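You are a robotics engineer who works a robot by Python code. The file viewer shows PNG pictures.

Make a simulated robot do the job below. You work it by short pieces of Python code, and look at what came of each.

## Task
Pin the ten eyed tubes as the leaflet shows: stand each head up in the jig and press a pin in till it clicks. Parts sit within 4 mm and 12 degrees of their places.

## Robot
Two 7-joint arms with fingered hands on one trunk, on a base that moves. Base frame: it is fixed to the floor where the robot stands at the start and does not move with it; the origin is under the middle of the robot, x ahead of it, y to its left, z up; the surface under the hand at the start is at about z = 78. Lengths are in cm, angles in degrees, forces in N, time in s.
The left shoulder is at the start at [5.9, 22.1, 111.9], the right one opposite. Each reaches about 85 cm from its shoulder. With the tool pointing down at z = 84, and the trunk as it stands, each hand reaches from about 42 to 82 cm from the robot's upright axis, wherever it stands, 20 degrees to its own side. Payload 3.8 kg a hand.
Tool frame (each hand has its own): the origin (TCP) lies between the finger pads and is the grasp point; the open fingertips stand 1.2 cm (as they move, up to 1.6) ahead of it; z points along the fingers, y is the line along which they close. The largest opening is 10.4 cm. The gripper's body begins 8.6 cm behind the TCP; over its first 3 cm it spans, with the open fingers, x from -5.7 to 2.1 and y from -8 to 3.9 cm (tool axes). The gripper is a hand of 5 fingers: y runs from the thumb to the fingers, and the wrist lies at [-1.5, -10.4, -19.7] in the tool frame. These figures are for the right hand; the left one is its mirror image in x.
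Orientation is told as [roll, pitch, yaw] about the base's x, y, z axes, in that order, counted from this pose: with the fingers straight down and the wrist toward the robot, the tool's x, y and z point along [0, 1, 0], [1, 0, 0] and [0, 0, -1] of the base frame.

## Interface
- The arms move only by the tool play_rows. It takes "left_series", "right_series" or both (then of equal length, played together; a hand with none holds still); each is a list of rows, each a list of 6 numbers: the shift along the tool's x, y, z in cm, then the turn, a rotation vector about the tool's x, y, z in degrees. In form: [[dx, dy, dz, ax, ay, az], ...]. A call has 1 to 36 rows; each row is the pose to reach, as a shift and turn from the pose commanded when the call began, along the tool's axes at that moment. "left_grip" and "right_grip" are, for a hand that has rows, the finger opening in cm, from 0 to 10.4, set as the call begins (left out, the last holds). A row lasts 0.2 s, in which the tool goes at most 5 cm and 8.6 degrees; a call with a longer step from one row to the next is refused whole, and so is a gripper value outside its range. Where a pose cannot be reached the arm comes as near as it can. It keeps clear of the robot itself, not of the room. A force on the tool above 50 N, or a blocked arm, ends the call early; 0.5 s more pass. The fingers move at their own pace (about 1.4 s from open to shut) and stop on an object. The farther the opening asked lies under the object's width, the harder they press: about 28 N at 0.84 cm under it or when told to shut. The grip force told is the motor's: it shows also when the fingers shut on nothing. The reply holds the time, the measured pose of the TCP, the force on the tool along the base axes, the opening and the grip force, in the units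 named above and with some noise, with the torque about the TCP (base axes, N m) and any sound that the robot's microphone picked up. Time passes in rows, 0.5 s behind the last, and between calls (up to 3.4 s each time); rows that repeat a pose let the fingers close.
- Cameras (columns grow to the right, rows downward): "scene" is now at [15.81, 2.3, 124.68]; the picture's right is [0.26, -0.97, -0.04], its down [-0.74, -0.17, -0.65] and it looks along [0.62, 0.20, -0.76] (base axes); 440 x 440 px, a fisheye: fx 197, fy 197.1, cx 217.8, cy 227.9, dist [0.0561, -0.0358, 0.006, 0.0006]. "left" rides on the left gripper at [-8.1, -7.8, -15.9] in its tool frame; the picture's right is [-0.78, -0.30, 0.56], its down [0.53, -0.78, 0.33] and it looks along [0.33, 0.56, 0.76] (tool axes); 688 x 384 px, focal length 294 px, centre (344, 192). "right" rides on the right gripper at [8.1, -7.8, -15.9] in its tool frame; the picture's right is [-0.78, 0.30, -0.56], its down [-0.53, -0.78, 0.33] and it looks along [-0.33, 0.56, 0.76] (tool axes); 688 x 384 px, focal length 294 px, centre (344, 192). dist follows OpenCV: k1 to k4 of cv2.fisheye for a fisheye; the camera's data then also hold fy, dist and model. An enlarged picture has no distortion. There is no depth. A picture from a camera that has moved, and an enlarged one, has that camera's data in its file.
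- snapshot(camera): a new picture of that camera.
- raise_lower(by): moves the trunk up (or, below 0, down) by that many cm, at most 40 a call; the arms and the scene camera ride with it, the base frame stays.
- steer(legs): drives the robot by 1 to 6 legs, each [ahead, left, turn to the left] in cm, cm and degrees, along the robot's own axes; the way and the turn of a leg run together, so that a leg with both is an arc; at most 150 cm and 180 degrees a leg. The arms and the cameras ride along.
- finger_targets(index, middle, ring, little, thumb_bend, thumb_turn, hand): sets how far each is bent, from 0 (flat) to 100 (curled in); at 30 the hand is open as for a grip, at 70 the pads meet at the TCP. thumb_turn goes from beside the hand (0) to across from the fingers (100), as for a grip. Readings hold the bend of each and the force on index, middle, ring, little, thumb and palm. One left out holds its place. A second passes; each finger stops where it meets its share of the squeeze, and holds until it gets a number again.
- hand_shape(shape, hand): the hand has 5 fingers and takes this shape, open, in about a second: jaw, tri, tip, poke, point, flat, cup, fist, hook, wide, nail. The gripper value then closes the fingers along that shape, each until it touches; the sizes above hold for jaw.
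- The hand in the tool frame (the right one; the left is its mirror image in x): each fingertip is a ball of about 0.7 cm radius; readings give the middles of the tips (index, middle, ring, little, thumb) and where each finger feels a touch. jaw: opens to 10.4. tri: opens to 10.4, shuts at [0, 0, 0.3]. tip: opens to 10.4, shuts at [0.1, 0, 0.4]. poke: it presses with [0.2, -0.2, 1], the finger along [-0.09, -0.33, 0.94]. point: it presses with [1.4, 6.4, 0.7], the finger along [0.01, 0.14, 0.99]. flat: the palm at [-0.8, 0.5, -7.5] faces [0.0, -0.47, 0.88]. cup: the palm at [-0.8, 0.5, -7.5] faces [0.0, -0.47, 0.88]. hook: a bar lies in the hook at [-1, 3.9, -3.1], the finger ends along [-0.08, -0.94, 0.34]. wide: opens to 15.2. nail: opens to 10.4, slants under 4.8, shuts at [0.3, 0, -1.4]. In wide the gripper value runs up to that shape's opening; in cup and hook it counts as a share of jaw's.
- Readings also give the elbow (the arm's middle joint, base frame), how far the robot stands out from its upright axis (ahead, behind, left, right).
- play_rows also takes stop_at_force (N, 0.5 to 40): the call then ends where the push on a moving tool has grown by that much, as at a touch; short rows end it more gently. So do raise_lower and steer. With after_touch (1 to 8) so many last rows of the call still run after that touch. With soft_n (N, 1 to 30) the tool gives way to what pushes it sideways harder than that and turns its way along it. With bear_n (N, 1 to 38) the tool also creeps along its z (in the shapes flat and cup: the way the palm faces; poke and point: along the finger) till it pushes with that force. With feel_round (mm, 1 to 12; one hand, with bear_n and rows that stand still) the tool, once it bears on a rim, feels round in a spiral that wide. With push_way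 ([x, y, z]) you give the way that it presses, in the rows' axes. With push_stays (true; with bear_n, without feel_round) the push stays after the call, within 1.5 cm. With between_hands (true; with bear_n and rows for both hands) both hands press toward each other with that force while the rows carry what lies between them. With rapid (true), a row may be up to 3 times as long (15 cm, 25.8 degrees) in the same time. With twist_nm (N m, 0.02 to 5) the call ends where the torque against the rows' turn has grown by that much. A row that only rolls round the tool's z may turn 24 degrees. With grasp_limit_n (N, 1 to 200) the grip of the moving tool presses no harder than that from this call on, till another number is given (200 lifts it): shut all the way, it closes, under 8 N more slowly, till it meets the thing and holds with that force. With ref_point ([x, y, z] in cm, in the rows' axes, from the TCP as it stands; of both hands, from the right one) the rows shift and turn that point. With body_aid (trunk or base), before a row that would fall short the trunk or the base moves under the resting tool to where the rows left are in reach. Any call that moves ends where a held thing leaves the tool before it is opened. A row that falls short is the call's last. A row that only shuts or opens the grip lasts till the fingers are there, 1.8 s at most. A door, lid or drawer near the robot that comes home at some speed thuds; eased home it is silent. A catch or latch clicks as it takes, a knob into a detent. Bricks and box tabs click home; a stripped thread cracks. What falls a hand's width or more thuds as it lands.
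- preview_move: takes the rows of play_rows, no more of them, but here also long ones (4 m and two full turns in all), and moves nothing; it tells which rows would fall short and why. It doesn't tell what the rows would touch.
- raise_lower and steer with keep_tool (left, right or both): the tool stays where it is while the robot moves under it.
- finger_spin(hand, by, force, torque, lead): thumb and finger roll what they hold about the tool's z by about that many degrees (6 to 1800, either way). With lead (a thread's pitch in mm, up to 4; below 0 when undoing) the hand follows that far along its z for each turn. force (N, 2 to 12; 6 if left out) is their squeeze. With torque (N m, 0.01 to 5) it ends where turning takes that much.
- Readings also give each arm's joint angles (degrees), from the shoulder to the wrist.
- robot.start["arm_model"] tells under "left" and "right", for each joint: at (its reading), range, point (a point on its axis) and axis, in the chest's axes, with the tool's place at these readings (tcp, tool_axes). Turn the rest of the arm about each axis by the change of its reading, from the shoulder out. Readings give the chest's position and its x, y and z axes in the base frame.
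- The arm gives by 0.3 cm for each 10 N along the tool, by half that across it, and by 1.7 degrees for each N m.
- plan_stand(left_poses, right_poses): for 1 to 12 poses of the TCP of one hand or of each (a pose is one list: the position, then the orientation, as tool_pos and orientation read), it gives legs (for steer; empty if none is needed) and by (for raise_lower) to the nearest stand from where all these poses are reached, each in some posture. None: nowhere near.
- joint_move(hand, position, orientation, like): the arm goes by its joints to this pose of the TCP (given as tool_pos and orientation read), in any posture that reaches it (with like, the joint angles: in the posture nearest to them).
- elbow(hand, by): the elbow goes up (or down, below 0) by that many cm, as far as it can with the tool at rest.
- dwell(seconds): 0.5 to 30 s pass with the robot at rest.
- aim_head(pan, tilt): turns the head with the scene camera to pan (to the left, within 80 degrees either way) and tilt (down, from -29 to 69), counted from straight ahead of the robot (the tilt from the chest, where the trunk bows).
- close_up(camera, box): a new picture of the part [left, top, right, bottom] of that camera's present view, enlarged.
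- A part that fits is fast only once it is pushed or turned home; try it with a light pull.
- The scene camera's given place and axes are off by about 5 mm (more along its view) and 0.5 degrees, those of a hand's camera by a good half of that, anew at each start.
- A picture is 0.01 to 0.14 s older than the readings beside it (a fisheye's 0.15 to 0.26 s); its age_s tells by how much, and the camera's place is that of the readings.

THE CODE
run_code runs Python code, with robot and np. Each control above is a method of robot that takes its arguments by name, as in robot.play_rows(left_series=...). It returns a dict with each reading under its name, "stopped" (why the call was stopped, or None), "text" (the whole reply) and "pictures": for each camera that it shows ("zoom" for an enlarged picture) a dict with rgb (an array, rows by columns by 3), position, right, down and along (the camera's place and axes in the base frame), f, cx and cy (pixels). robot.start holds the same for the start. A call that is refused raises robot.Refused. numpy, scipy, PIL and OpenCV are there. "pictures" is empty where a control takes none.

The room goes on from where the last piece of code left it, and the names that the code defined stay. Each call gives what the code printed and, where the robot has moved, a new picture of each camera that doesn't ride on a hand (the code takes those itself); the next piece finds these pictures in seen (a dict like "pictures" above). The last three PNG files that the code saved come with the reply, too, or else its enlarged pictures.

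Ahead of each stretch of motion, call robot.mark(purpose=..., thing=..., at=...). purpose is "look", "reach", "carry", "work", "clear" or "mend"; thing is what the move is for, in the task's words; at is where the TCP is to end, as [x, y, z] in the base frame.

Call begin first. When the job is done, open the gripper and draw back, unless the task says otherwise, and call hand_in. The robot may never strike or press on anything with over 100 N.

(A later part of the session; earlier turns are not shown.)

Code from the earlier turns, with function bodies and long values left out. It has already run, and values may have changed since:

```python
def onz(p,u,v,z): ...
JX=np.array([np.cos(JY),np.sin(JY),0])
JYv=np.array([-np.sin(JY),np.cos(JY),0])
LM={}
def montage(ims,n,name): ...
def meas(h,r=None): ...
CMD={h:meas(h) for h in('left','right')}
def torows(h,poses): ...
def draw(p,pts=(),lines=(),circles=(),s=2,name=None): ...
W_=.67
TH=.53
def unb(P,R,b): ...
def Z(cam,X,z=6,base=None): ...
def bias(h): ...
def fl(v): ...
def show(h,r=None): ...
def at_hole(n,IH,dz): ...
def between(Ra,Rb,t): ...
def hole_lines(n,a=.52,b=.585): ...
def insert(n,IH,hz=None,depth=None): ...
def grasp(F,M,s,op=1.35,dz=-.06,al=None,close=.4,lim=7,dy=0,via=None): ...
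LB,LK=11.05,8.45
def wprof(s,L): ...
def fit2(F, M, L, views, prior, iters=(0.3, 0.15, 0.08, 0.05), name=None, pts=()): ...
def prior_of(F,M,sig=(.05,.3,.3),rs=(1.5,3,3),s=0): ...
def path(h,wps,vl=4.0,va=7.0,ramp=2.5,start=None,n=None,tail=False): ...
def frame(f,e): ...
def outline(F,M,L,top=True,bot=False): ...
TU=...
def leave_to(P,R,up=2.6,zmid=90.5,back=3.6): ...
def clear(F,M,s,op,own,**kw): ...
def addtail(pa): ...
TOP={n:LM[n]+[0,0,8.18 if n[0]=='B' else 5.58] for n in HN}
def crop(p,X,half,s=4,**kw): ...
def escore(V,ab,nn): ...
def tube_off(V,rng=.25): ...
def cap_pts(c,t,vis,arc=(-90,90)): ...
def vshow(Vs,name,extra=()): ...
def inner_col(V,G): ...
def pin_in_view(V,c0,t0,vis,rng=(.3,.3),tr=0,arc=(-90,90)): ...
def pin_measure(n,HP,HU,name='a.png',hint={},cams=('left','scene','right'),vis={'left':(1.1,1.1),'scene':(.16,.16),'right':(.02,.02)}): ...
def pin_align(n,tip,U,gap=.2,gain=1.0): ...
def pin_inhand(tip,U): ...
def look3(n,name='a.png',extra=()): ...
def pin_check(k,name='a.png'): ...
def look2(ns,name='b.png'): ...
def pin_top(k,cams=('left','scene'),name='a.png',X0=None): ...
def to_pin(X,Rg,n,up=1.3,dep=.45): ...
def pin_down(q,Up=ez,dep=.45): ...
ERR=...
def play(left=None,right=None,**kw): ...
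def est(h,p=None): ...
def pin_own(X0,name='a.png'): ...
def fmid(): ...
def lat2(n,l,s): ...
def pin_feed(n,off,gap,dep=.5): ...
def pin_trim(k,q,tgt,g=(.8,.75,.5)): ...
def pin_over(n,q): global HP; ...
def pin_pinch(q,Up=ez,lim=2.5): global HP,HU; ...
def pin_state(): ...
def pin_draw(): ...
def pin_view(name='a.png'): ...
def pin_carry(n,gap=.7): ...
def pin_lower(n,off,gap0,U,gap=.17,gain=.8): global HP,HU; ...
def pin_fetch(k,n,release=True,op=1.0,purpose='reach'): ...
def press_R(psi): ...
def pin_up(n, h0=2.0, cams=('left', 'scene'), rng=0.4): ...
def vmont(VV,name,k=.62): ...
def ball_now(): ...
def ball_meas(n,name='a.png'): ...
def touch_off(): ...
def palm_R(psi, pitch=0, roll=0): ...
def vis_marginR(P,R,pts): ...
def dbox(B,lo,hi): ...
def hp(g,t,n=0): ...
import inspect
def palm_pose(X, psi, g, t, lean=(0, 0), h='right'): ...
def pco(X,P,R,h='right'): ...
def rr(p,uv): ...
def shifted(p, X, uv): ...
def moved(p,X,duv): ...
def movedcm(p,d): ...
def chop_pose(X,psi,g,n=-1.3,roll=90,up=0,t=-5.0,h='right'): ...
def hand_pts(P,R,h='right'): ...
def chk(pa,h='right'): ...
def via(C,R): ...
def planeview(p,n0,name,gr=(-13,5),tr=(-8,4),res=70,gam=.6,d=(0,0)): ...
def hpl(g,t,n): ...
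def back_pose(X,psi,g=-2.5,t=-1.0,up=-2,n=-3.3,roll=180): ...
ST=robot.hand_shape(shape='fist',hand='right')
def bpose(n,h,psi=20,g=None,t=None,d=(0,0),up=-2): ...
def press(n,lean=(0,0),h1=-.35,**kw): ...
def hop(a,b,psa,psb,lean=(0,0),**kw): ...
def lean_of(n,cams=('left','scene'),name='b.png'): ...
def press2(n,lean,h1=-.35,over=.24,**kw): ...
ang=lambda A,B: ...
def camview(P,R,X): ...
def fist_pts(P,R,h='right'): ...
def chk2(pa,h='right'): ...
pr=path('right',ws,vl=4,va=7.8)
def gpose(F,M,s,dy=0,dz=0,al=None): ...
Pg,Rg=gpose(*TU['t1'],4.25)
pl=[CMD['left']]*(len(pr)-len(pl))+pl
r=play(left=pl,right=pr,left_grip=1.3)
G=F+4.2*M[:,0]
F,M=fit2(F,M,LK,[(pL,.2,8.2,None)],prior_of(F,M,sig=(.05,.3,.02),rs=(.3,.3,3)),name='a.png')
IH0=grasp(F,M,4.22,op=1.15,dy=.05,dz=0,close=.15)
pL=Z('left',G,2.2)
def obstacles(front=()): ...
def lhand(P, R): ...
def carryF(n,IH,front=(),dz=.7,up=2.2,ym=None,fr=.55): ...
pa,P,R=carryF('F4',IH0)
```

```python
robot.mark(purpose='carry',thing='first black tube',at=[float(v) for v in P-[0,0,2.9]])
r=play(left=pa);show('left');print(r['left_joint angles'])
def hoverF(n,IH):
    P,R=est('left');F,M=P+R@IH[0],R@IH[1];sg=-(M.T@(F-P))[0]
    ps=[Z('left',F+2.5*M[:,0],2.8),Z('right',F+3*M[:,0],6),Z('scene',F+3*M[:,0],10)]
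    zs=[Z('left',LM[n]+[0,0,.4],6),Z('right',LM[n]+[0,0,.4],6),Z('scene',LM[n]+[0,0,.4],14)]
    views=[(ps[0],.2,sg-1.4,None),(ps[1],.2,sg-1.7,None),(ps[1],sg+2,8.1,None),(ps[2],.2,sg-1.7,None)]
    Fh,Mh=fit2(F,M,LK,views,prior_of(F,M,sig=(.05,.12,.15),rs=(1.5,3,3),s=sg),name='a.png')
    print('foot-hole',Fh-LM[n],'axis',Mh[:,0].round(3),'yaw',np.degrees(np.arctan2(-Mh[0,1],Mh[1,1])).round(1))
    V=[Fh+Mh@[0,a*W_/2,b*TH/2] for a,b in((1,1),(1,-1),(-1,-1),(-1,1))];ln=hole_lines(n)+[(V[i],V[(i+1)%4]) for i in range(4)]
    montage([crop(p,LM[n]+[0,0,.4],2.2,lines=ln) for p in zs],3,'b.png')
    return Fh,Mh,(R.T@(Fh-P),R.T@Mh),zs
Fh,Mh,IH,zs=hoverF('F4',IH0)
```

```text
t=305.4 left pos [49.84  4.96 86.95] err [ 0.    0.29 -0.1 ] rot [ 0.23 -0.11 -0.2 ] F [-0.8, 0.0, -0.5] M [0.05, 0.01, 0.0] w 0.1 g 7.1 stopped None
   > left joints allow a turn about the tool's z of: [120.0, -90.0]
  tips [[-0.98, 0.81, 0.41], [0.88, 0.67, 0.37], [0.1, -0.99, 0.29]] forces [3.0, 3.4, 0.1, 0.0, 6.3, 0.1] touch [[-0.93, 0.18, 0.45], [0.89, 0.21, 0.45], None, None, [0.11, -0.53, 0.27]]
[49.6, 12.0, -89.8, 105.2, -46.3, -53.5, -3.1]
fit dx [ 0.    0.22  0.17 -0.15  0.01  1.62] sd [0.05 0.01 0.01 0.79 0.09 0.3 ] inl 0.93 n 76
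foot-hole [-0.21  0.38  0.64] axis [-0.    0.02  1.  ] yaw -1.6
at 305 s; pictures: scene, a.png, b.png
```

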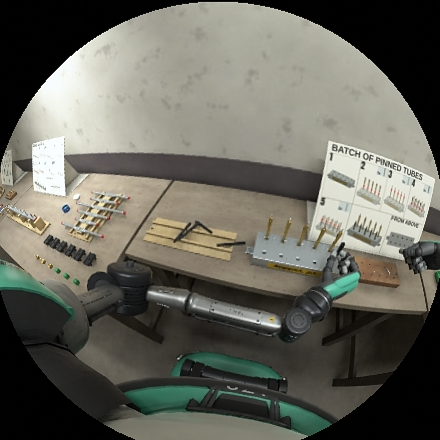

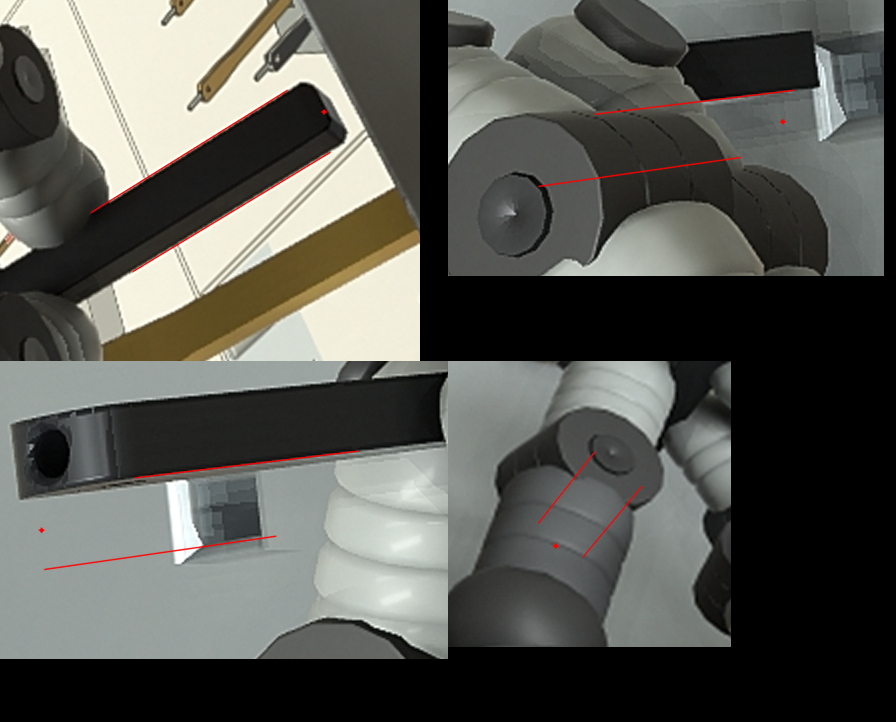

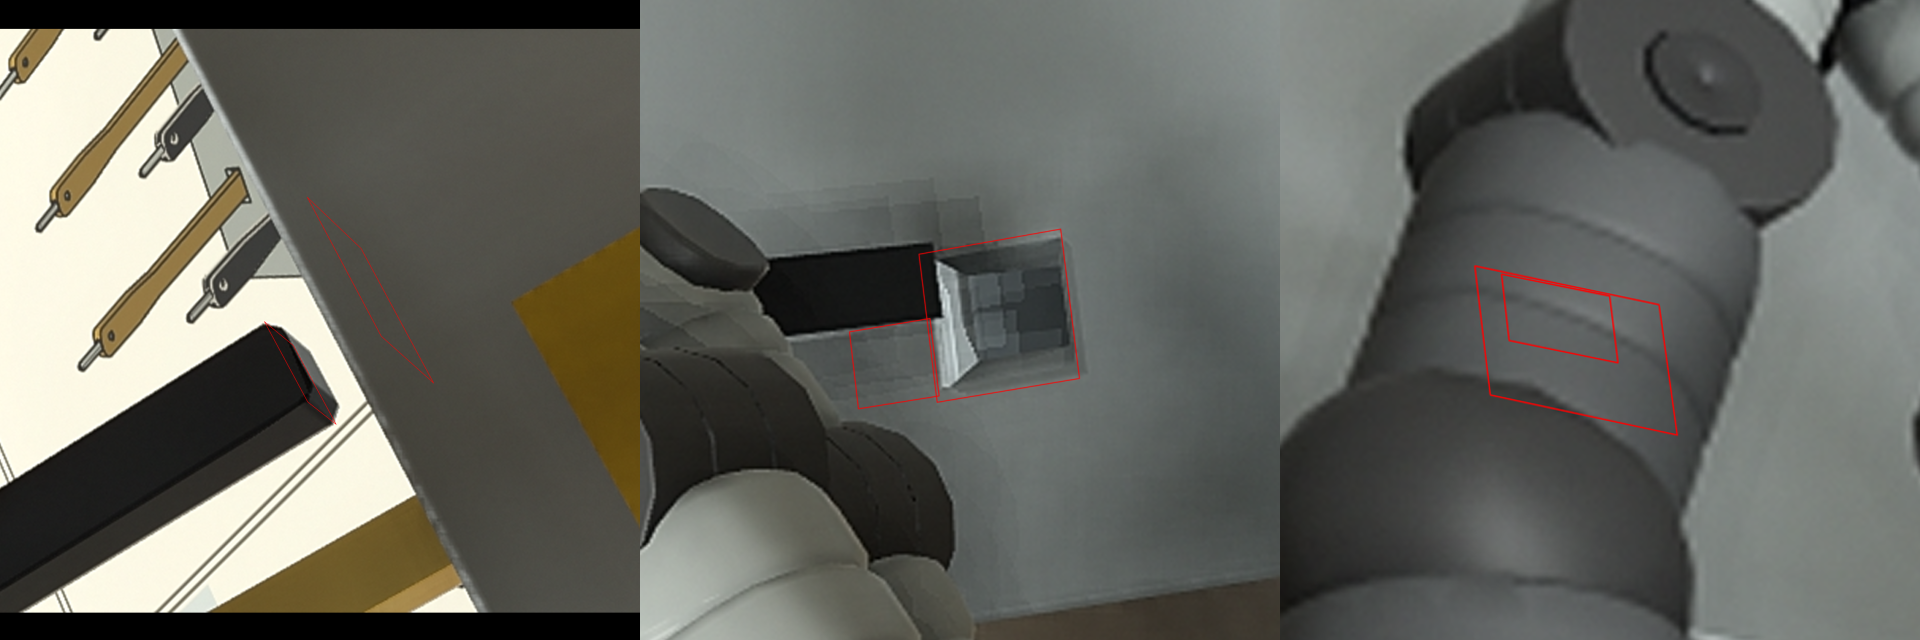

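```python
def hoverF(n,IH,d0=(0,0,0),scene=False,sig=(.05,.25,.25)):
    P,R=est('left');F,M=P+R@IH[0]+d0,R@IH[1];sg=-(M.T@(F-P))[0]
    ps=[Z('left',F+2.5*M[:,0],2.8),Z('right',F+3*M[:,0],6),Z('scene',F+3*M[:,0],10)]
    zs=[Z('left',LM[n]+[0,0,1.5],2.5),Z('right',LM[n]+[0,0,.4],6),Z('scene',LM[n]+[0,0,.4],14)]
    views=[(ps[0],.2,sg-1.4,None),(ps[1],.15,1.5,None),(ps[1],sg+1.5,8.1,None)]+([(ps[2],.2,sg-1.7,None)] if scene else [])
    Fh,Mh=fit2(F,M,LK,views,prior_of(F,M,sig=sig,rs=(1.5,3,3),s=sg),iters=(.24,.15,.08,.05),name='a.png')
    print('foot-hole',Fh-LM[n],'axis',Mh[:,0].round(3),'yaw',np.degrees(np.arctan2(-Mh[0,1],Mh[1,1])).round(1),'grip point in tool',R.T@(Fh+sg*Mh[:,0]-P))
    V=[Fh+Mh@[0,a*W_/2,b*TH/2] for a,b in((1,1),(1,-1),(-1,-1),(-1,1))];ln=hole_lines(n)+[(V[i],V[(i+1)%4]) for i in range(4)]
    bl=[(LM[k]+s*JYv*W_/2*np.array([1,1,0])+JX*s*TH/2,LM[k]+s*JYv*W_/2+JX*s*TH/2+[0,0,4]) for k in('B0','B1','B2','B3','B4') for s in(-1,1) if abs(LM[k][1]-LM[n][1])<10]
    tb=[P+R@np.array(t) for t in np.array(ST['left_fingertips'])[[0,1,4]]]
    montage([crop(zs[0],LM[n]+[0,0,1.5],4,lines=ln+bl),crop(zs[1],LM[n]+[0,0,.4],2.2,lines=ln),crop(zs[2],LM[n]+[0,0,.4],2.2,lines=ln)],3,'b.png')
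    draw(ps[1],circles=[(t,.7) for t in tb],lines=ln,s=2,name='c.png')
    return Fh,Mh,(R.T@(Fh-P),R.T@Mh),zs
Fh,Mh,IH,zs=hoverF('F4',IH0,d0=[.35,0,0])
```

```text
fit dx [ 0.   -0.04  0.02  0.77 -0.06  1.61] sd [0.05 0.01 0.01 0.51 0.08 0.29] inl 0.94 n 85
foot-hole [0.29 0.12 0.64] axis [-0.    0.02  1.  ] yaw -0.7 grip point in tool [ 0.02 -0.02  0.66]
at 305 s; pictures: a.png, b.png, c.png
```

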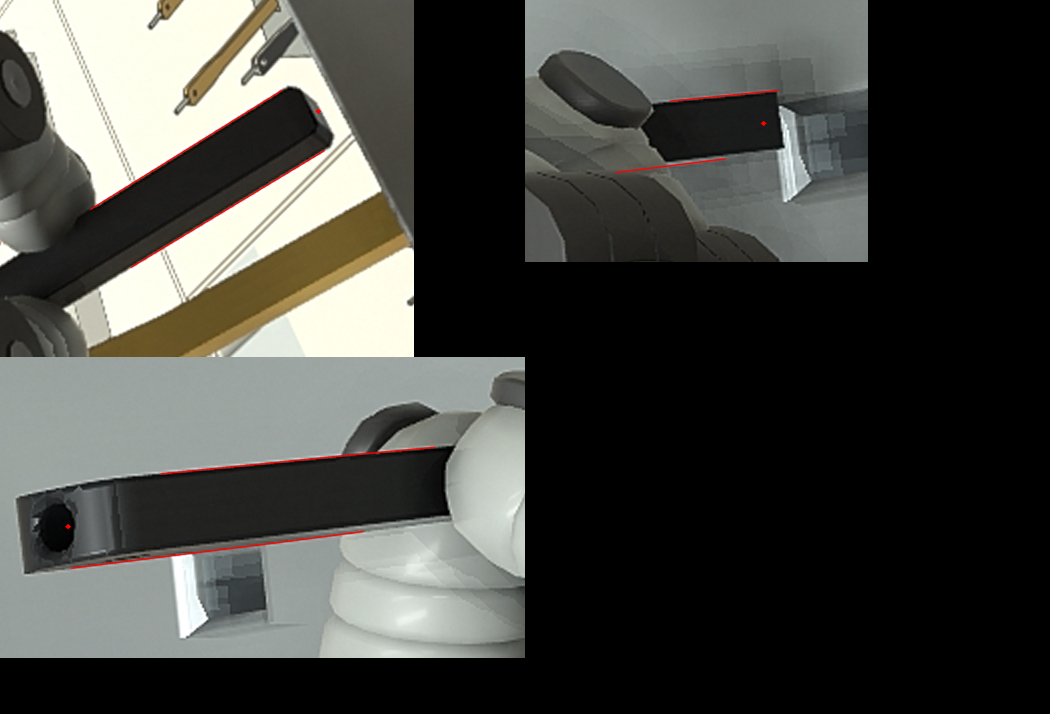

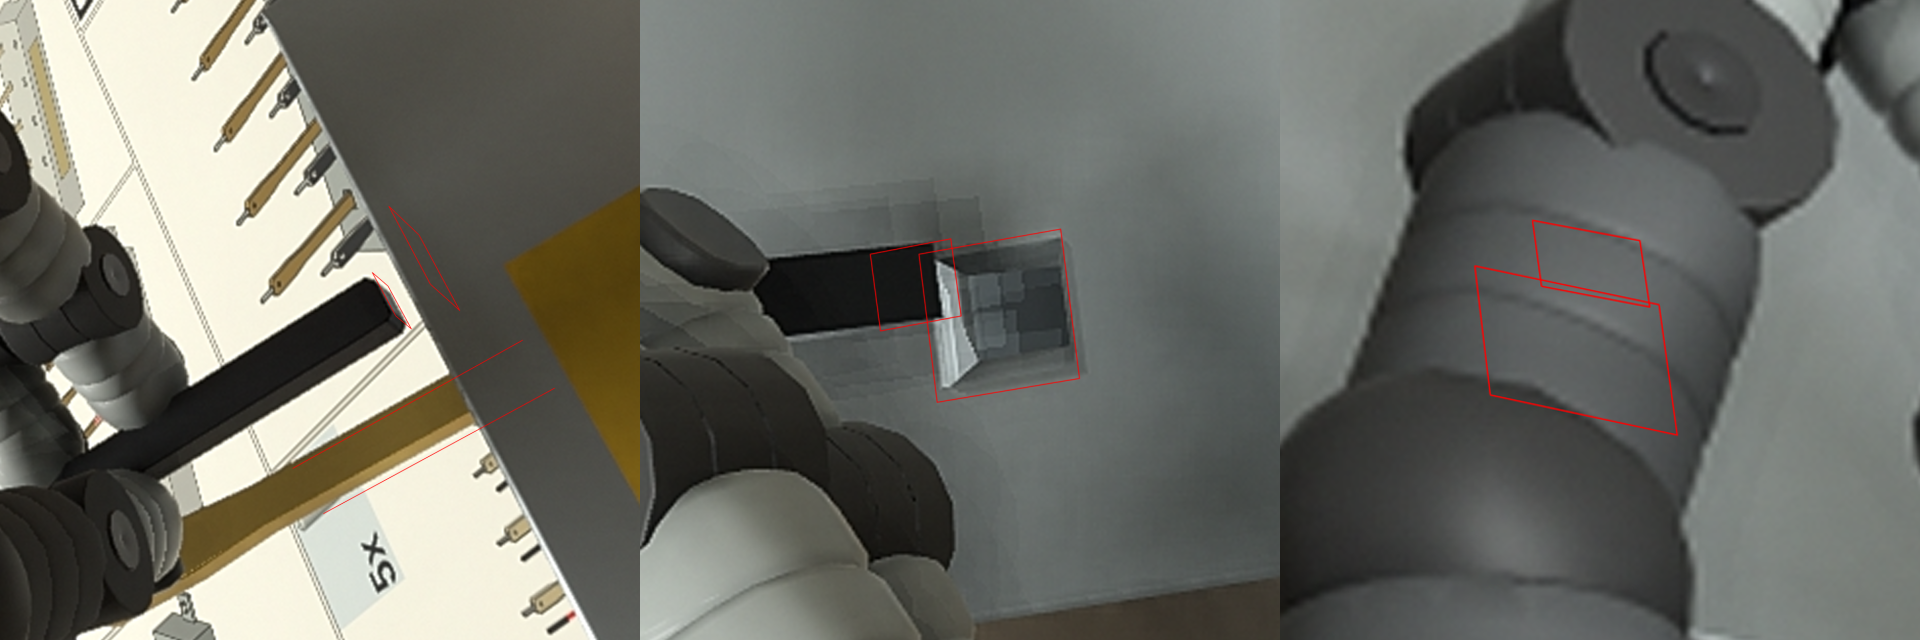

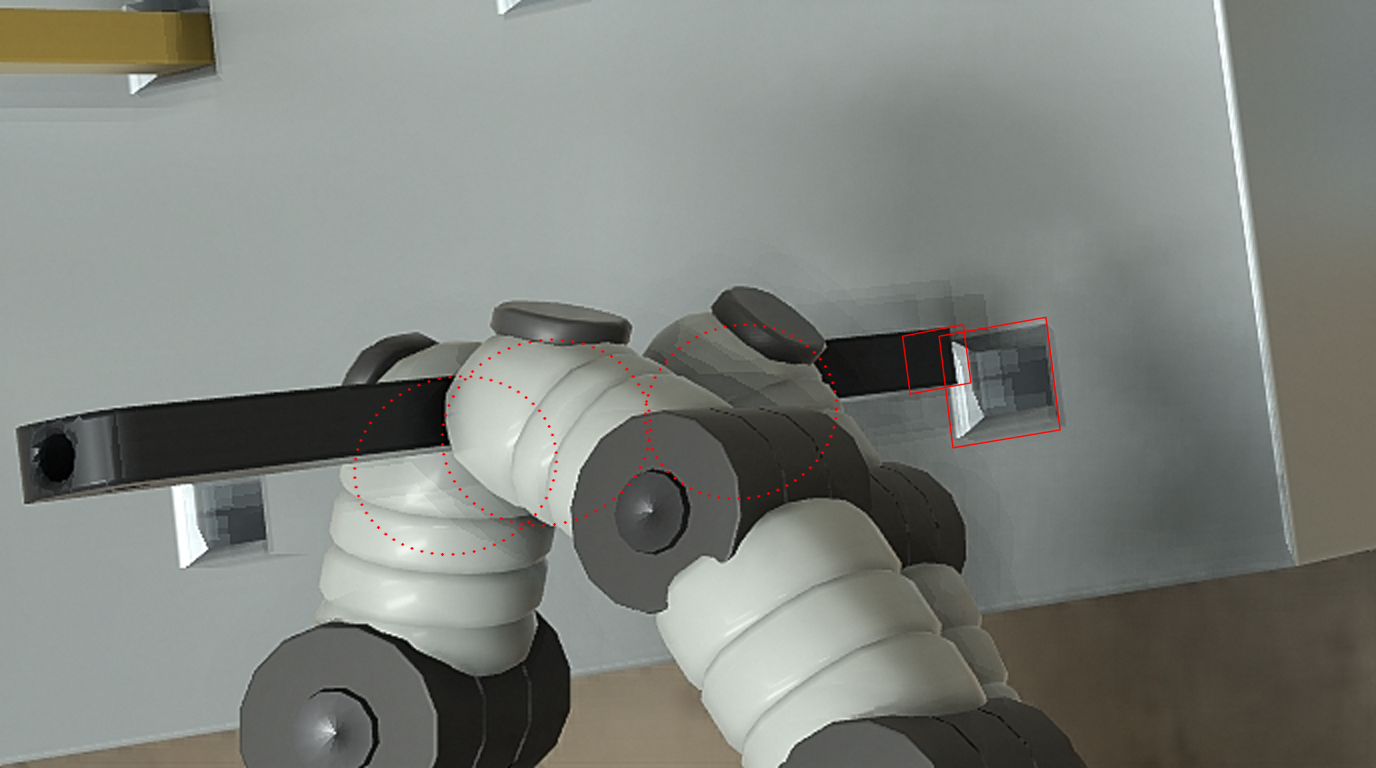

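```python
P,R=est('left');IH=(R.T@(Fh+[0,.11,.08]-P),IH[1])
dep=insert('F4',IH,depth=2.0)
draw(Z('right',LM['F4']+[0,0,2.5],6),s=2,name='c.png');print(ST['left_tool_pos'])
```

```text
correction [-0.28 -0.33  0.  ] [ 1.37  0.14 -0.54]
t=307.4 left pos [49.37  4.4  84.35] err [-0.19  0.06  0.03] rot [-0.03 -0.18 -0.16] F [-0.4, -0.4, -0.1] M [-0.02, 0.03, 0.02] w 0.09 g 7.3 stopped None
   > left joints allow a turn about the tool's z of: [110.0, -90.0]
  tips [[-0.89, 0.66, 0.4], [0.88, 0.67, 0.37], [0.1, -0.99, 0.29]] forces [2.7, 3.6, 0.1, 0.1, 6.5, 0.1] touch [[-0.9, 0.23, 0.4], [0.94, 0.09, 0.45], None, None, [0.11, -0.46, 0.36]]
  depth 1.97
[49.37, 4.4, 84.35]
at 307 s; pictures: scene, c.png
```

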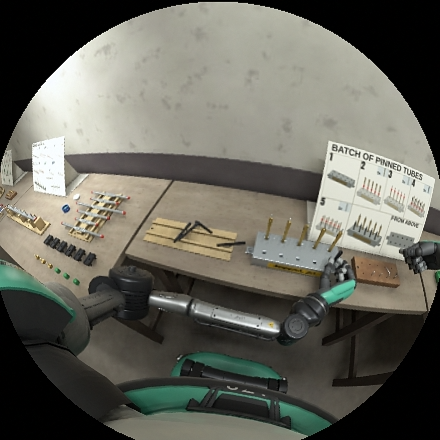

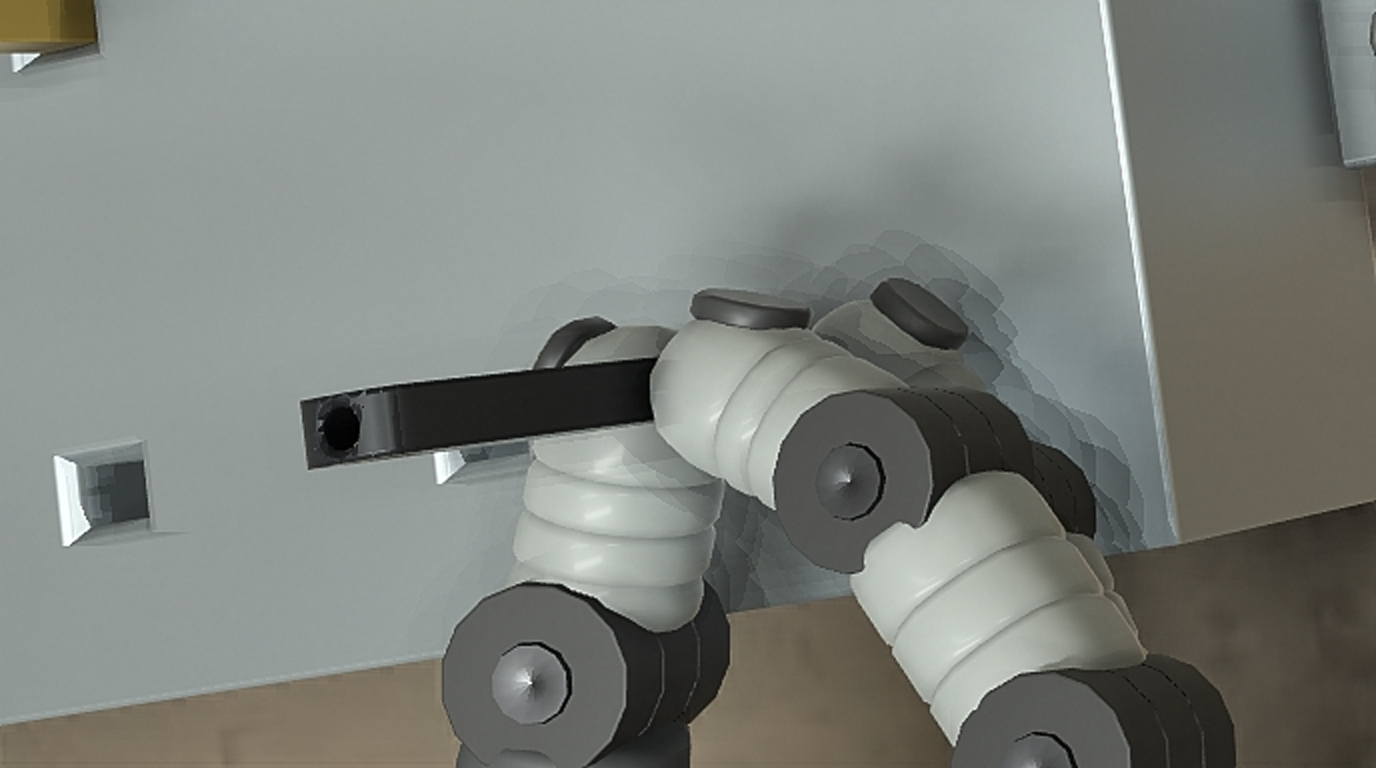

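```python
robot.mark(purpose='clear',thing='first black tube',at=[float(v) for v in CMD['left'][0]])
r=play(left=[CMD['left']],left_grip=1.7);show('left')
F,M=TU['t4'];Pg,Rg=gpose(F,M,4.1,dy=1.35)
pa=leave_to(Pg,Rg,up=2.8,zmid=88.5,back=3.0)
O=obstacles(['F4']);print([round(np.linalg.norm(lhand(p,r_)[:,None]-O,axis=2).min()-1.2,1) for p,r_ in pa])
robot.mark(purpose='reach',thing='second black tube',at=[float(v) for v in Pg])
r=play(left=pa);show('left')
G=F+4.2*M[:,0]
pL=Z('left',G,2.2);pS=Z('scene',G,8)
ln=outline(*TU['t4'],LK)+outline(*TU['t5'],LK)+outline(*TU['t7'],LK)
draw(pL,lines=ln,s=2,name='c.png');draw(Z('scene',LM['F4']+[0,0,3],8),pts=[TOP['F4']],s=2,name='b.png');
```

```text
t=308.9 left pos [49.37  4.38 84.33] err [-0.19  0.04  0.01] rot [-0.13 -0.18 -0.16] F [-0.2, 0.3, -0.7] M [-0.04, 0.0, 0.0] w 1.72 g 0.0 stopped None
   > left_mean force: [0.1, -0.02, 0.06]
   > right_mean force: [-0.2, -0.1, -0.1]
   > left joints allow a turn about the tool's z of: [110.0, -90.0]
  tips [[-0.82, 1.51, 0.43], [0.8, 1.53, 0.44], [-0.04, -1.7, 0.3]] forces [0.0, 0.0, 0.0, 0.0, 0.0, 0.0] touch None
16 every row is in reach
[np.float64(0.1), np.float64(2.1), np.float64(3.2), np.float64(6.3), np.float64(7.3), np.float64(7.3), np.float64(7.2), np.float64(8.2), np.float64(9.2), np.float64(11.0), np.float64(13.8), np.float64(17.0), np.float64(19.7), np.float64(21.0), np.float64(21.2), np.float64(21.3)]
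t=312.3 left pos [53.85 48.92 82.99] err [-0.07 -0.06 -0.1 ] rot [ 0.17 -0.15 -0.05] F [-0.6, 0.4, -0.4] M [0.0, 0.0, 0.0] w 1.75 g 0.1 stopped None
   > left joints allow a turn about the tool's z of: [100.0, -230.0]
  tips [[-0.82, 1.51, 0.43], [0.8, 1.53, 0.44], [-0.04, -1.7, 0.3]] forces [0.1, 0.1, 0.0, 0.0, 0.0, 0.1] touch None
at 312 s; pictures: scene, c.png, b.png
```

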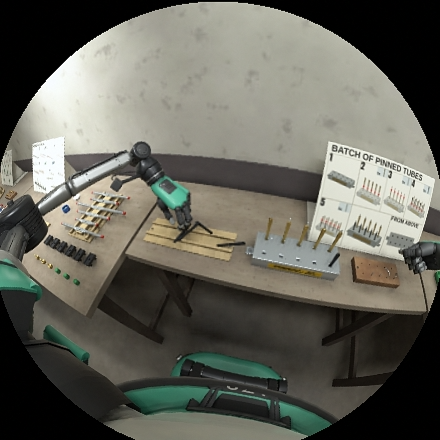

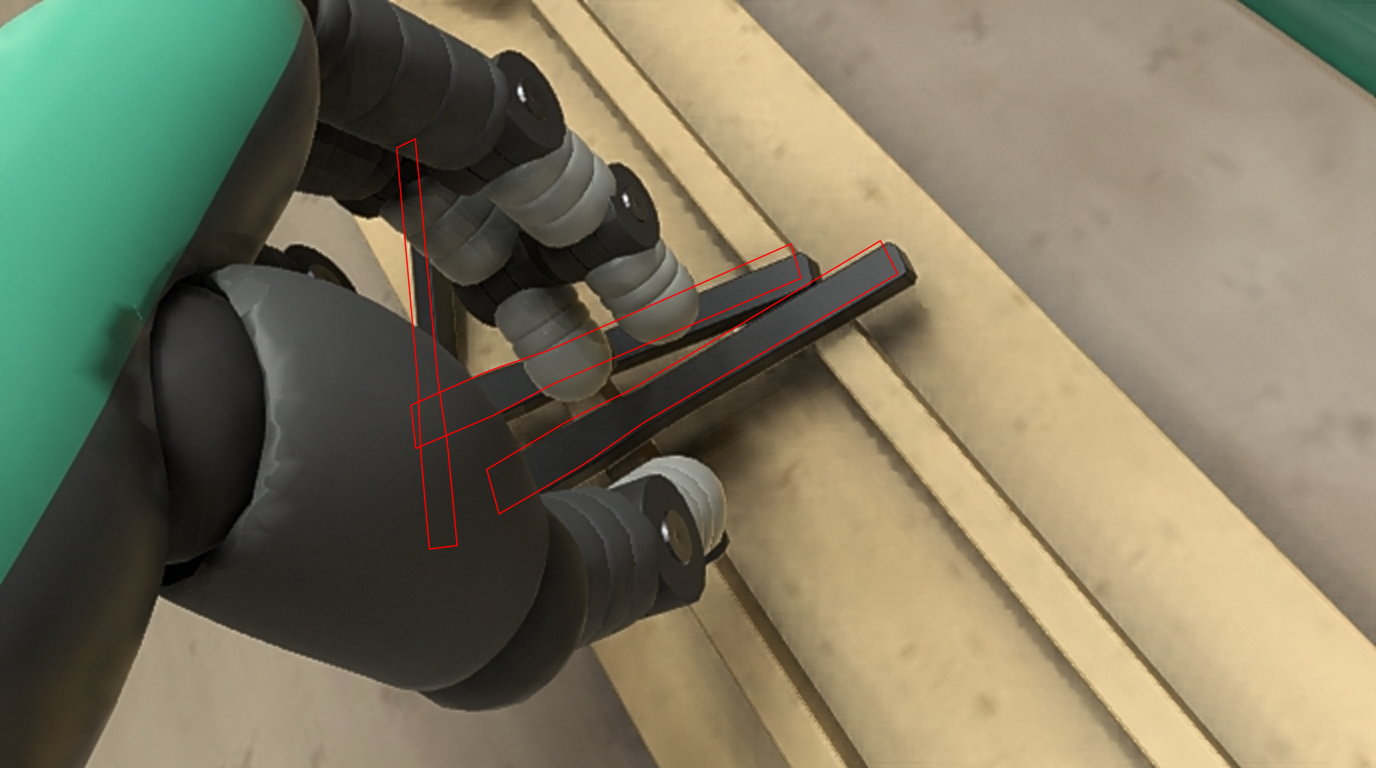

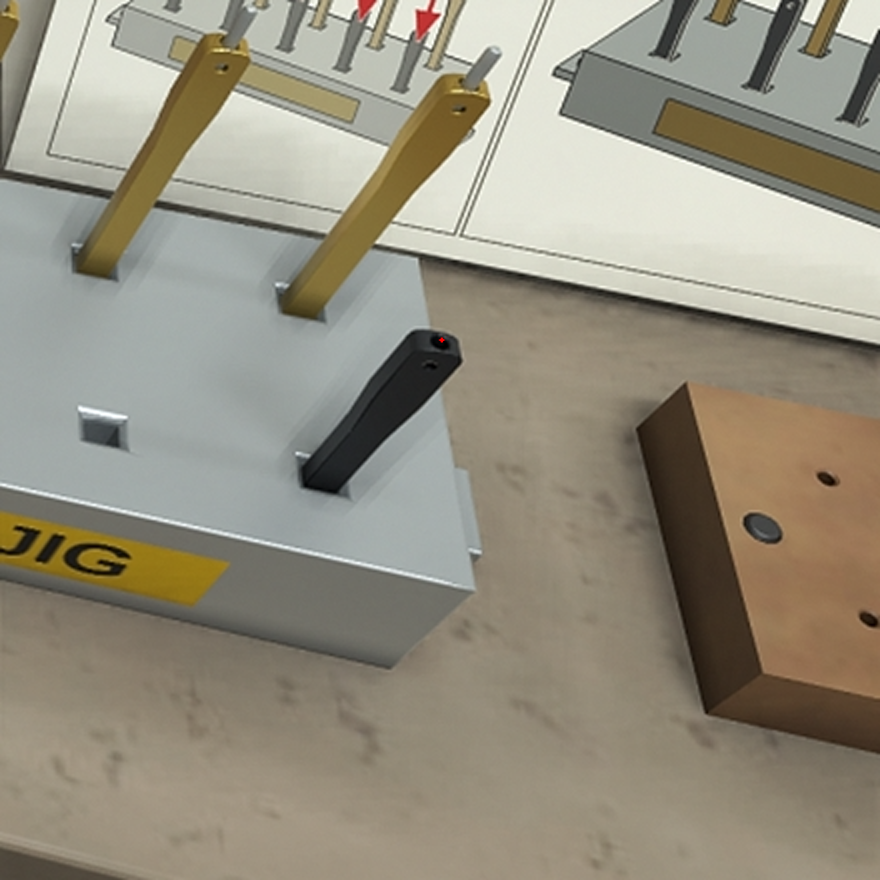

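```python
F,M=TU['t4']
F,M=fit2(F,M,LK,[(pL,.2,6.5,None)],prior_of(F,M,sig=(.05,.3,.02),rs=(.3,.3,3)),iters=(.15,.08,.05));F=F-.12*M[:,0];TU['t4']=(F,M);print(F,M[:,0])
Pg,Rg=gpose(F,M,4.2,dy=1.52-.12,dz=TH/2+.7+.08+.15)
Pc,Rc=unb(Pg,Rg,bias('left'));print(Pc)
robot.mark(purpose='work',thing='slide the second black tube clear of its neighbour',at=[float(v) for v in Pc+[0,2,-.2]])
r=play(left=path('left',[(Pc,Rc)],vl=1.0),stop_at_force=3);show('left')
rows=[(Pc+[0,y,0],Rc) for y in (0,0,.2,.7,1.3,1.8,2.1)]
r=play(left=rows,bear_n=2.5);show('left')
pL=Z('left',G+[0,1,0],2.2);draw(pL,lines=ln,s=2,name='c.png');
```

```text
fit dx [ 0.01  0.07 -0.   -0.03 -0.02 -0.06] sd [0.05 0.01 0.02 0.3  0.3  0.18] inl 0.85 n 88
[49.53 48.81 79.93] [ 0.97 -0.26  0.  ]
[54.04 49.06 81.53]
t=313.5 left pos [54.11 49.2  81.42] err [ 0.07  0.14 -0.11] rot [ 0.41 -0.33  0.04] F [0.0, -0.8, -0.5] M [-0.02, 0.03, 0.01] w 1.75 g 0.0 stopped None
   > left joints allow a turn about the tool's z of: [100.0, -230.0]
  tips [[-0.82, 1.51, 0.43], [0.8, 1.53, 0.44], [-0.04, -1.7, 0.3]] forces [0.0, 0.0, 0.0, 0.1, 0.0, 0.0] touch None
t=315.4 left pos [53.88 51.31 81.05] err [0. 0. 0.] rot [0. 0. 0.] F [-0.3, -1.2, 0.8] M [0.0, 0.0, 0.0] w 1.8 g 0.0 stopped None
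   > left joints allow a turn about the tool's z of: [100.0, -230.0]
  tips [[-0.91, 1.62, 0.39], [0.91, 1.61, 0.4], [-0.04, -1.7, 0.3]] forces [0.1, 0.1, 0.0, 0.0, 0.1, 0.1] touch None
at 315 s; pictures: scene, c.png
```

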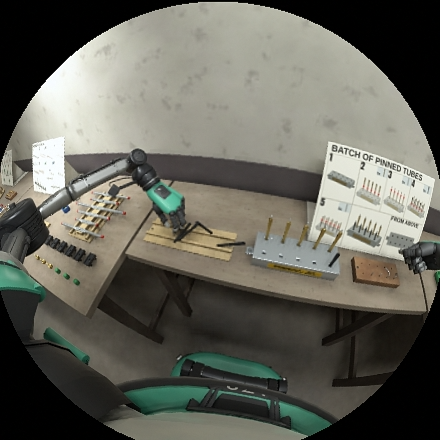

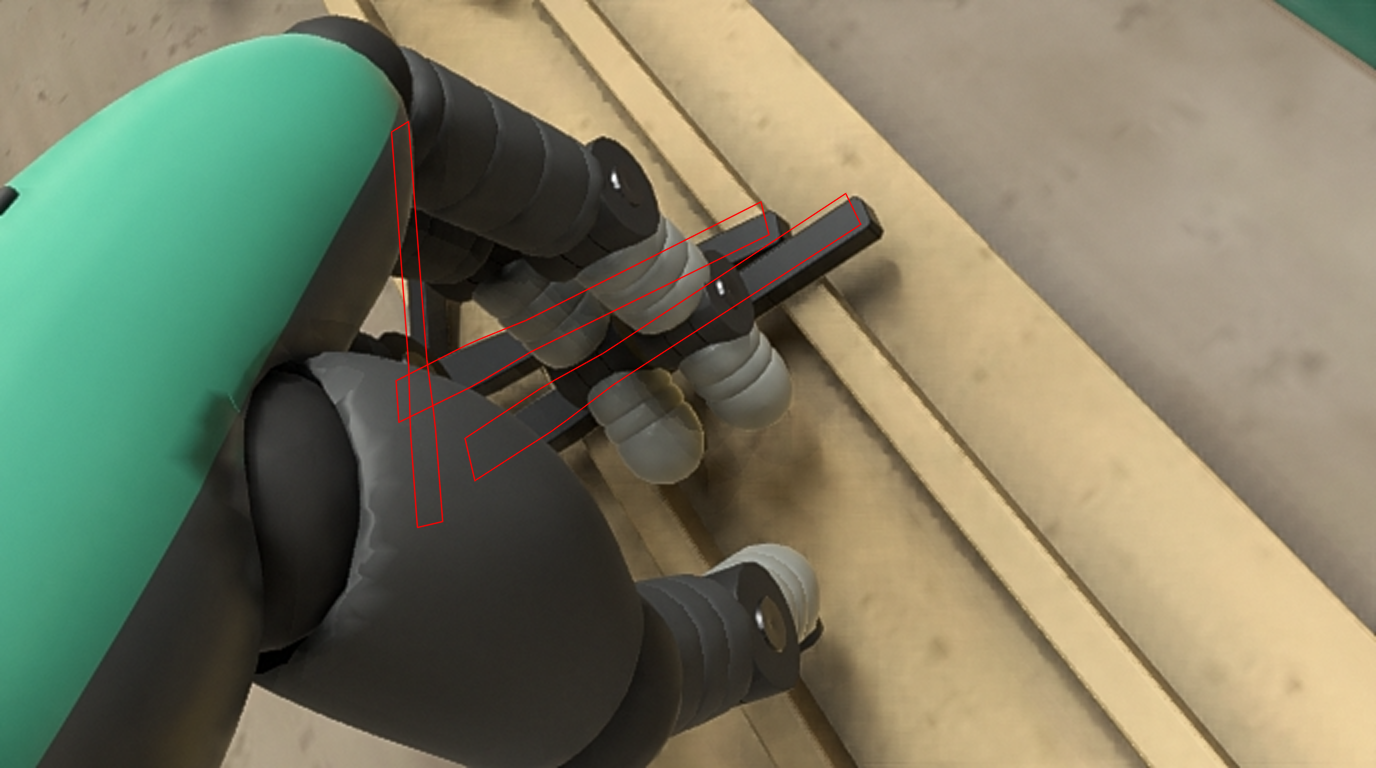

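```python
F5,M5=TU['t5'];F5=F5+[-.05,.12,0];TU['t5']=(F5,M5)
for s in (4.5,6.3):
    X=F+s*M[:,0];c=M5.T@(X-F5);print(s,'centre distance',c[1],'gap',c[1]-wprof(s,LK)/2-wprof(c[0],LK)/2)
Pg,Rg=gpose(F,M,5.4,dy=1.6-.77);Pg[2]=81.0
Pc,Rc=CMD['left'];print(Pc,Pg)
robot.mark(purpose='mend',thing='slide the second black tube clear of its neighbour',at=[float(v) for v in Pg+[0,2.2,0]])
r=play(left=path('left',[(Pc+[.1,-.2,.7],Rg),(Pg+[0,.25,.9],Rg),(Pg+[0,0,.55],Rg)],vl=1.1,tail=True));show('left')
P,R=est('left');b=bias('left');print(b[0])
for t in np.array(ST['left_fingertips'])[:2]:
    X=P+R@t;print('ball in t4',M.T@(X-F),'in t5',M5.T@(X-F5))
pL=Z('left',G,2.6);draw(pL,lines=outline(*TU['t4'],LK)+outline(*TU['t5'],LK),s=2,name='c.png');
```

```text
4.5 centre distance 1.223675618604896 gap 0.5536756186048961
6.3 centre distance 1.4865834707540444 gap 0.7186205077910814
[53.88 51.31 81.05] [54.95 48.23 81.  ]
t=317.3 left pos [55.13 48.22 81.64] err [ 0.18 -0.01  0.09] rot [-0.3  0.3  0.1] F [-0.3, 0.4, 0.6] M [0.01, -0.01, 0.04] w 1.8 g 0.2 stopped None
   > left joints allow a turn about the tool's z of: [100.0, -230.0]
  tips [[-0.91, 1.62, 0.39], [0.91, 1.61, 0.4], [-0.04, -1.7, 0.3]] forces [0.1, 0.0, 0.1, 0.0, 0.0, 0.0] touch None
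[ 0.11 -0.02  0.07]
ball in t4 [ 4.58 -0.78  1.34] in t5 [3.07 0.46 1.34]
ball in t4 [ 6.4  -0.77  1.26] in t5 [4.87 0.74 1.26]
at 317 s; pictures: scene, c.png
```

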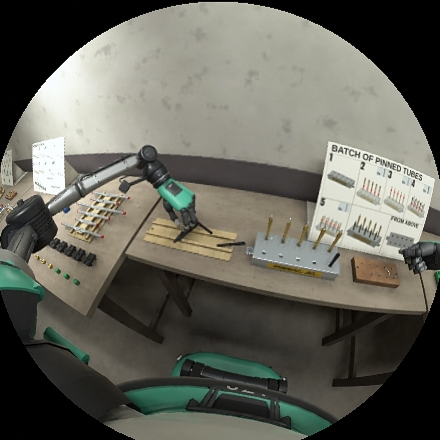

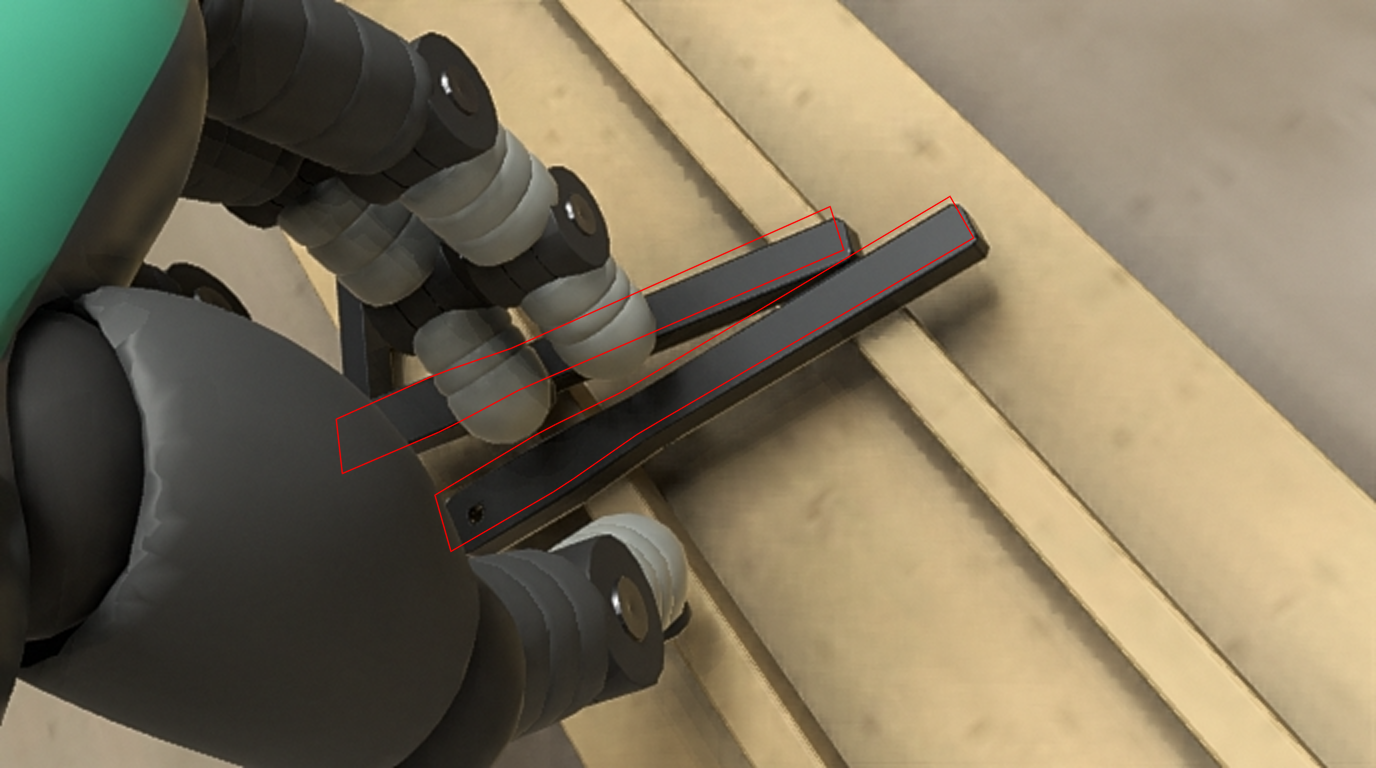

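```python
Pc,Rc=CMD['left']
r=play(left=[(Pc+[-.05,.12,-z],Rc) for z in (.3,.55,.75,.9)],stop_at_force=3.5);show('left');print(r['left_touch'] if 'left_touch' in r else None)
pL=Z('left',G,2.6);draw(pL,lines=outline(*TU['t4'],LK)+outline(*TU['t5'],LK),s=2,name='c.png');
```

```text
t=318.5 left pos [55.04 48.32 80.8 ] err [ 0.14 -0.03  0.15] rot [-0.4   0.33  0.1 ] F [-0.5, 0.1, 2.4] M [-0.04, -0.04, 0.02] w 1.83 g 0.0 stopped None
   > left joints allow a turn about the tool's z of: [100.0, -230.0]
  tips [[-0.92, 1.47, 0.36], [0.91, 1.61, 0.4], [-0.04, -1.7, 0.3]] forces [0.1, 1.6, 0.0, 0.1, 1.3, 0.0] touch [None, [1.27, 1.31, 1.11], None, None, [-0.22, -2.02, 1.14]]
[None, [1.27, 1.31, 1.11], None, None, [-0.22, -2.02, 1.14]]
at 319 s; pictures: scene, c.png
```

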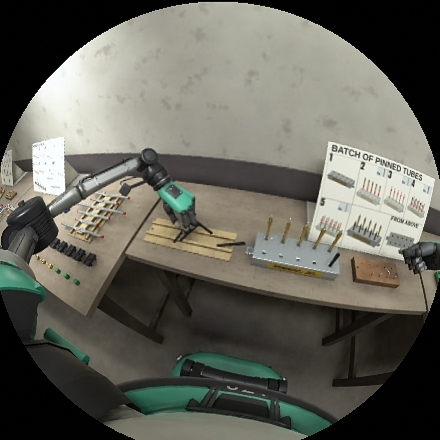

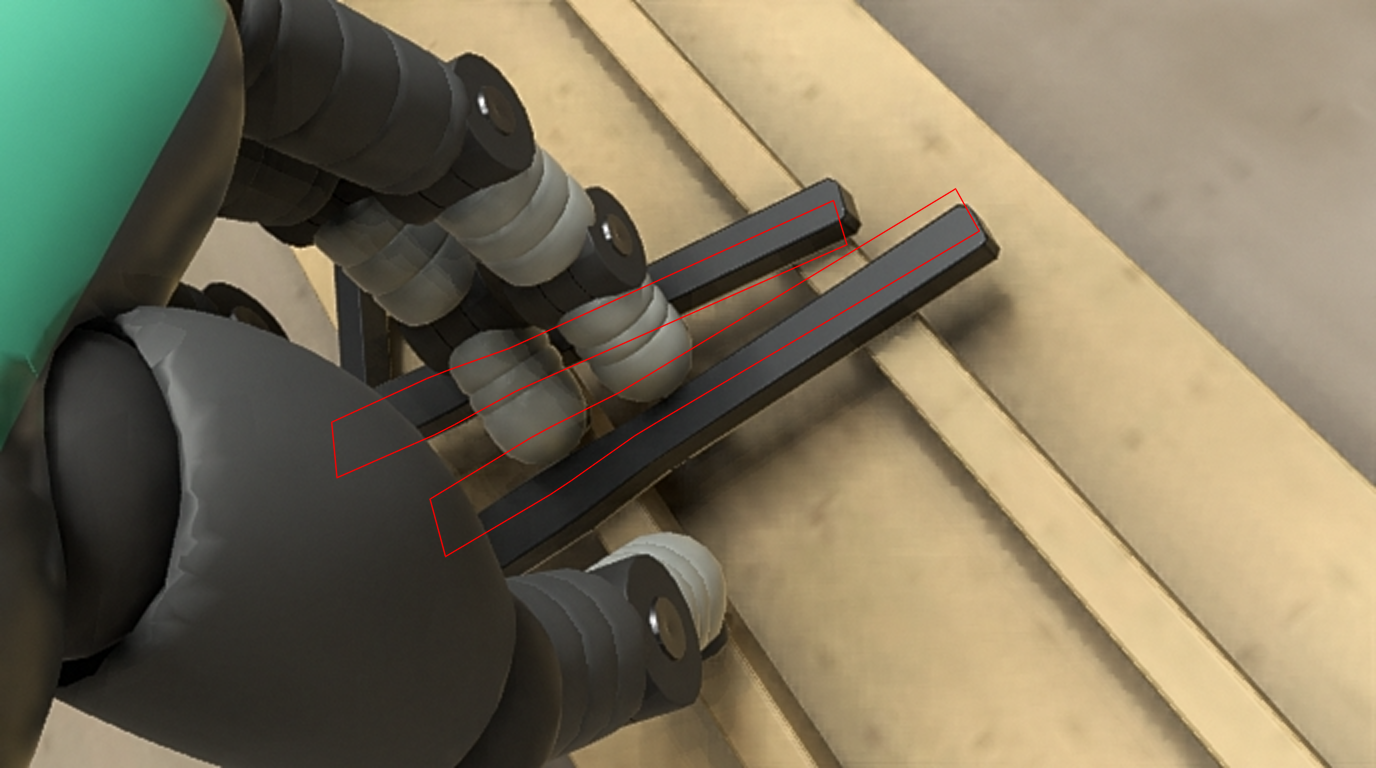

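```python
def by_px(p,foot_uv,other_uv,ztop=80.2):
    A=onz(p,*foot_uv,ztop) if len(inspect.signature(onz).parameters)==4 else onz(p,foot_uv,ztop)
    B=onz(p,*other_uv,ztop) if len(inspect.signature(onz).parameters)==4 else onz(p,other_uv,ztop)
    return frame(A-[0,0,TH/2],B-[0,0,TH/2])
F4_,M4_=by_px(pL,(972/2,220/2),(600/2,470/2));F5_,M5_=by_px(pL,(838/2,192/2),(420/2,395/2))
F,M=fit2(F4_,M4_,LK,[(pL,.2,6.5,None)],prior_of(F4_,M4_,sig=(.05,.3,.02),rs=(.3,.3,3)),iters=(.15,.08,.05))
F5,M5=fit2(F5_,M5_,LK,[(pL,.2,2.8,None),(pL,6.9,7.6,None)],prior_of(F5_,M5_,sig=(.05,.3,.02),rs=(.3,.3,3)),iters=(.15,.08,.05))
TU['t4']=(F,M);TU['t5']=(F5,M5);print(F,M[:,0],F5,M5[:,0])
draw(pL,lines=outline(F,M,LK)+outline(F5,M5,LK),s=2,name='c.png')
P,R=est('left')
for t in np.array(ST['left_fingertips'])[[0,1,4]]:
    X=P+R@t;print('ball in t4',M.T@(X-F),'in t5',M5.T@(X-F5))
for s in (3.9,4.1,4.3): print(s,clear(F,M,s,1.7,'t4',dy=.75))
```

```text
fit dx [ 0.01  0.02 -0.   -0.02 -0.01 -0.58] sd [0.05 0.01 0.02 0.3  0.3  0.19] inl 0.92 n 86
fit dx [ 0.    0.05 -0.   -0.04  0.   -0.51] sd [0.05 0.01 0.02 0.3  0.3  0.21] inl 0.98 n 42
[49.59 48.98 79.93] [ 0.98 -0.21  0.  ] [50.52 47.37 79.93] [ 0.92 -0.38 -0.  ]
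ball in t4 [ 4.44 -0.95  0.51] in t5 [3.07 1.01 0.51]
ball in t4 [ 6.26 -1.18  0.4 ] in t5 [4.9  1.11 0.4 ]
ball in t4 [5.48 2.17 0.5 ] in t5 [3.53 4.26 0.51]
3.9 [(np.float64(0.55), np.float64(0.74)), (np.float64(0.85), np.float64(1.28)), (np.float64(3.79), np.float64(1.38))]
4.1 [(np.float64(0.59), np.float64(0.92)), (np.float64(0.89), np.float64(1.08)), (np.float64(3.83), np.float64(1.3))]
4.3 [(np.float64(0.63), np.float64(1.11)), (np.float64(0.92), np.float64(0.89)), (np.float64(3.86), np.float64(1.11))]
at 319 s; pictures: c.png
```

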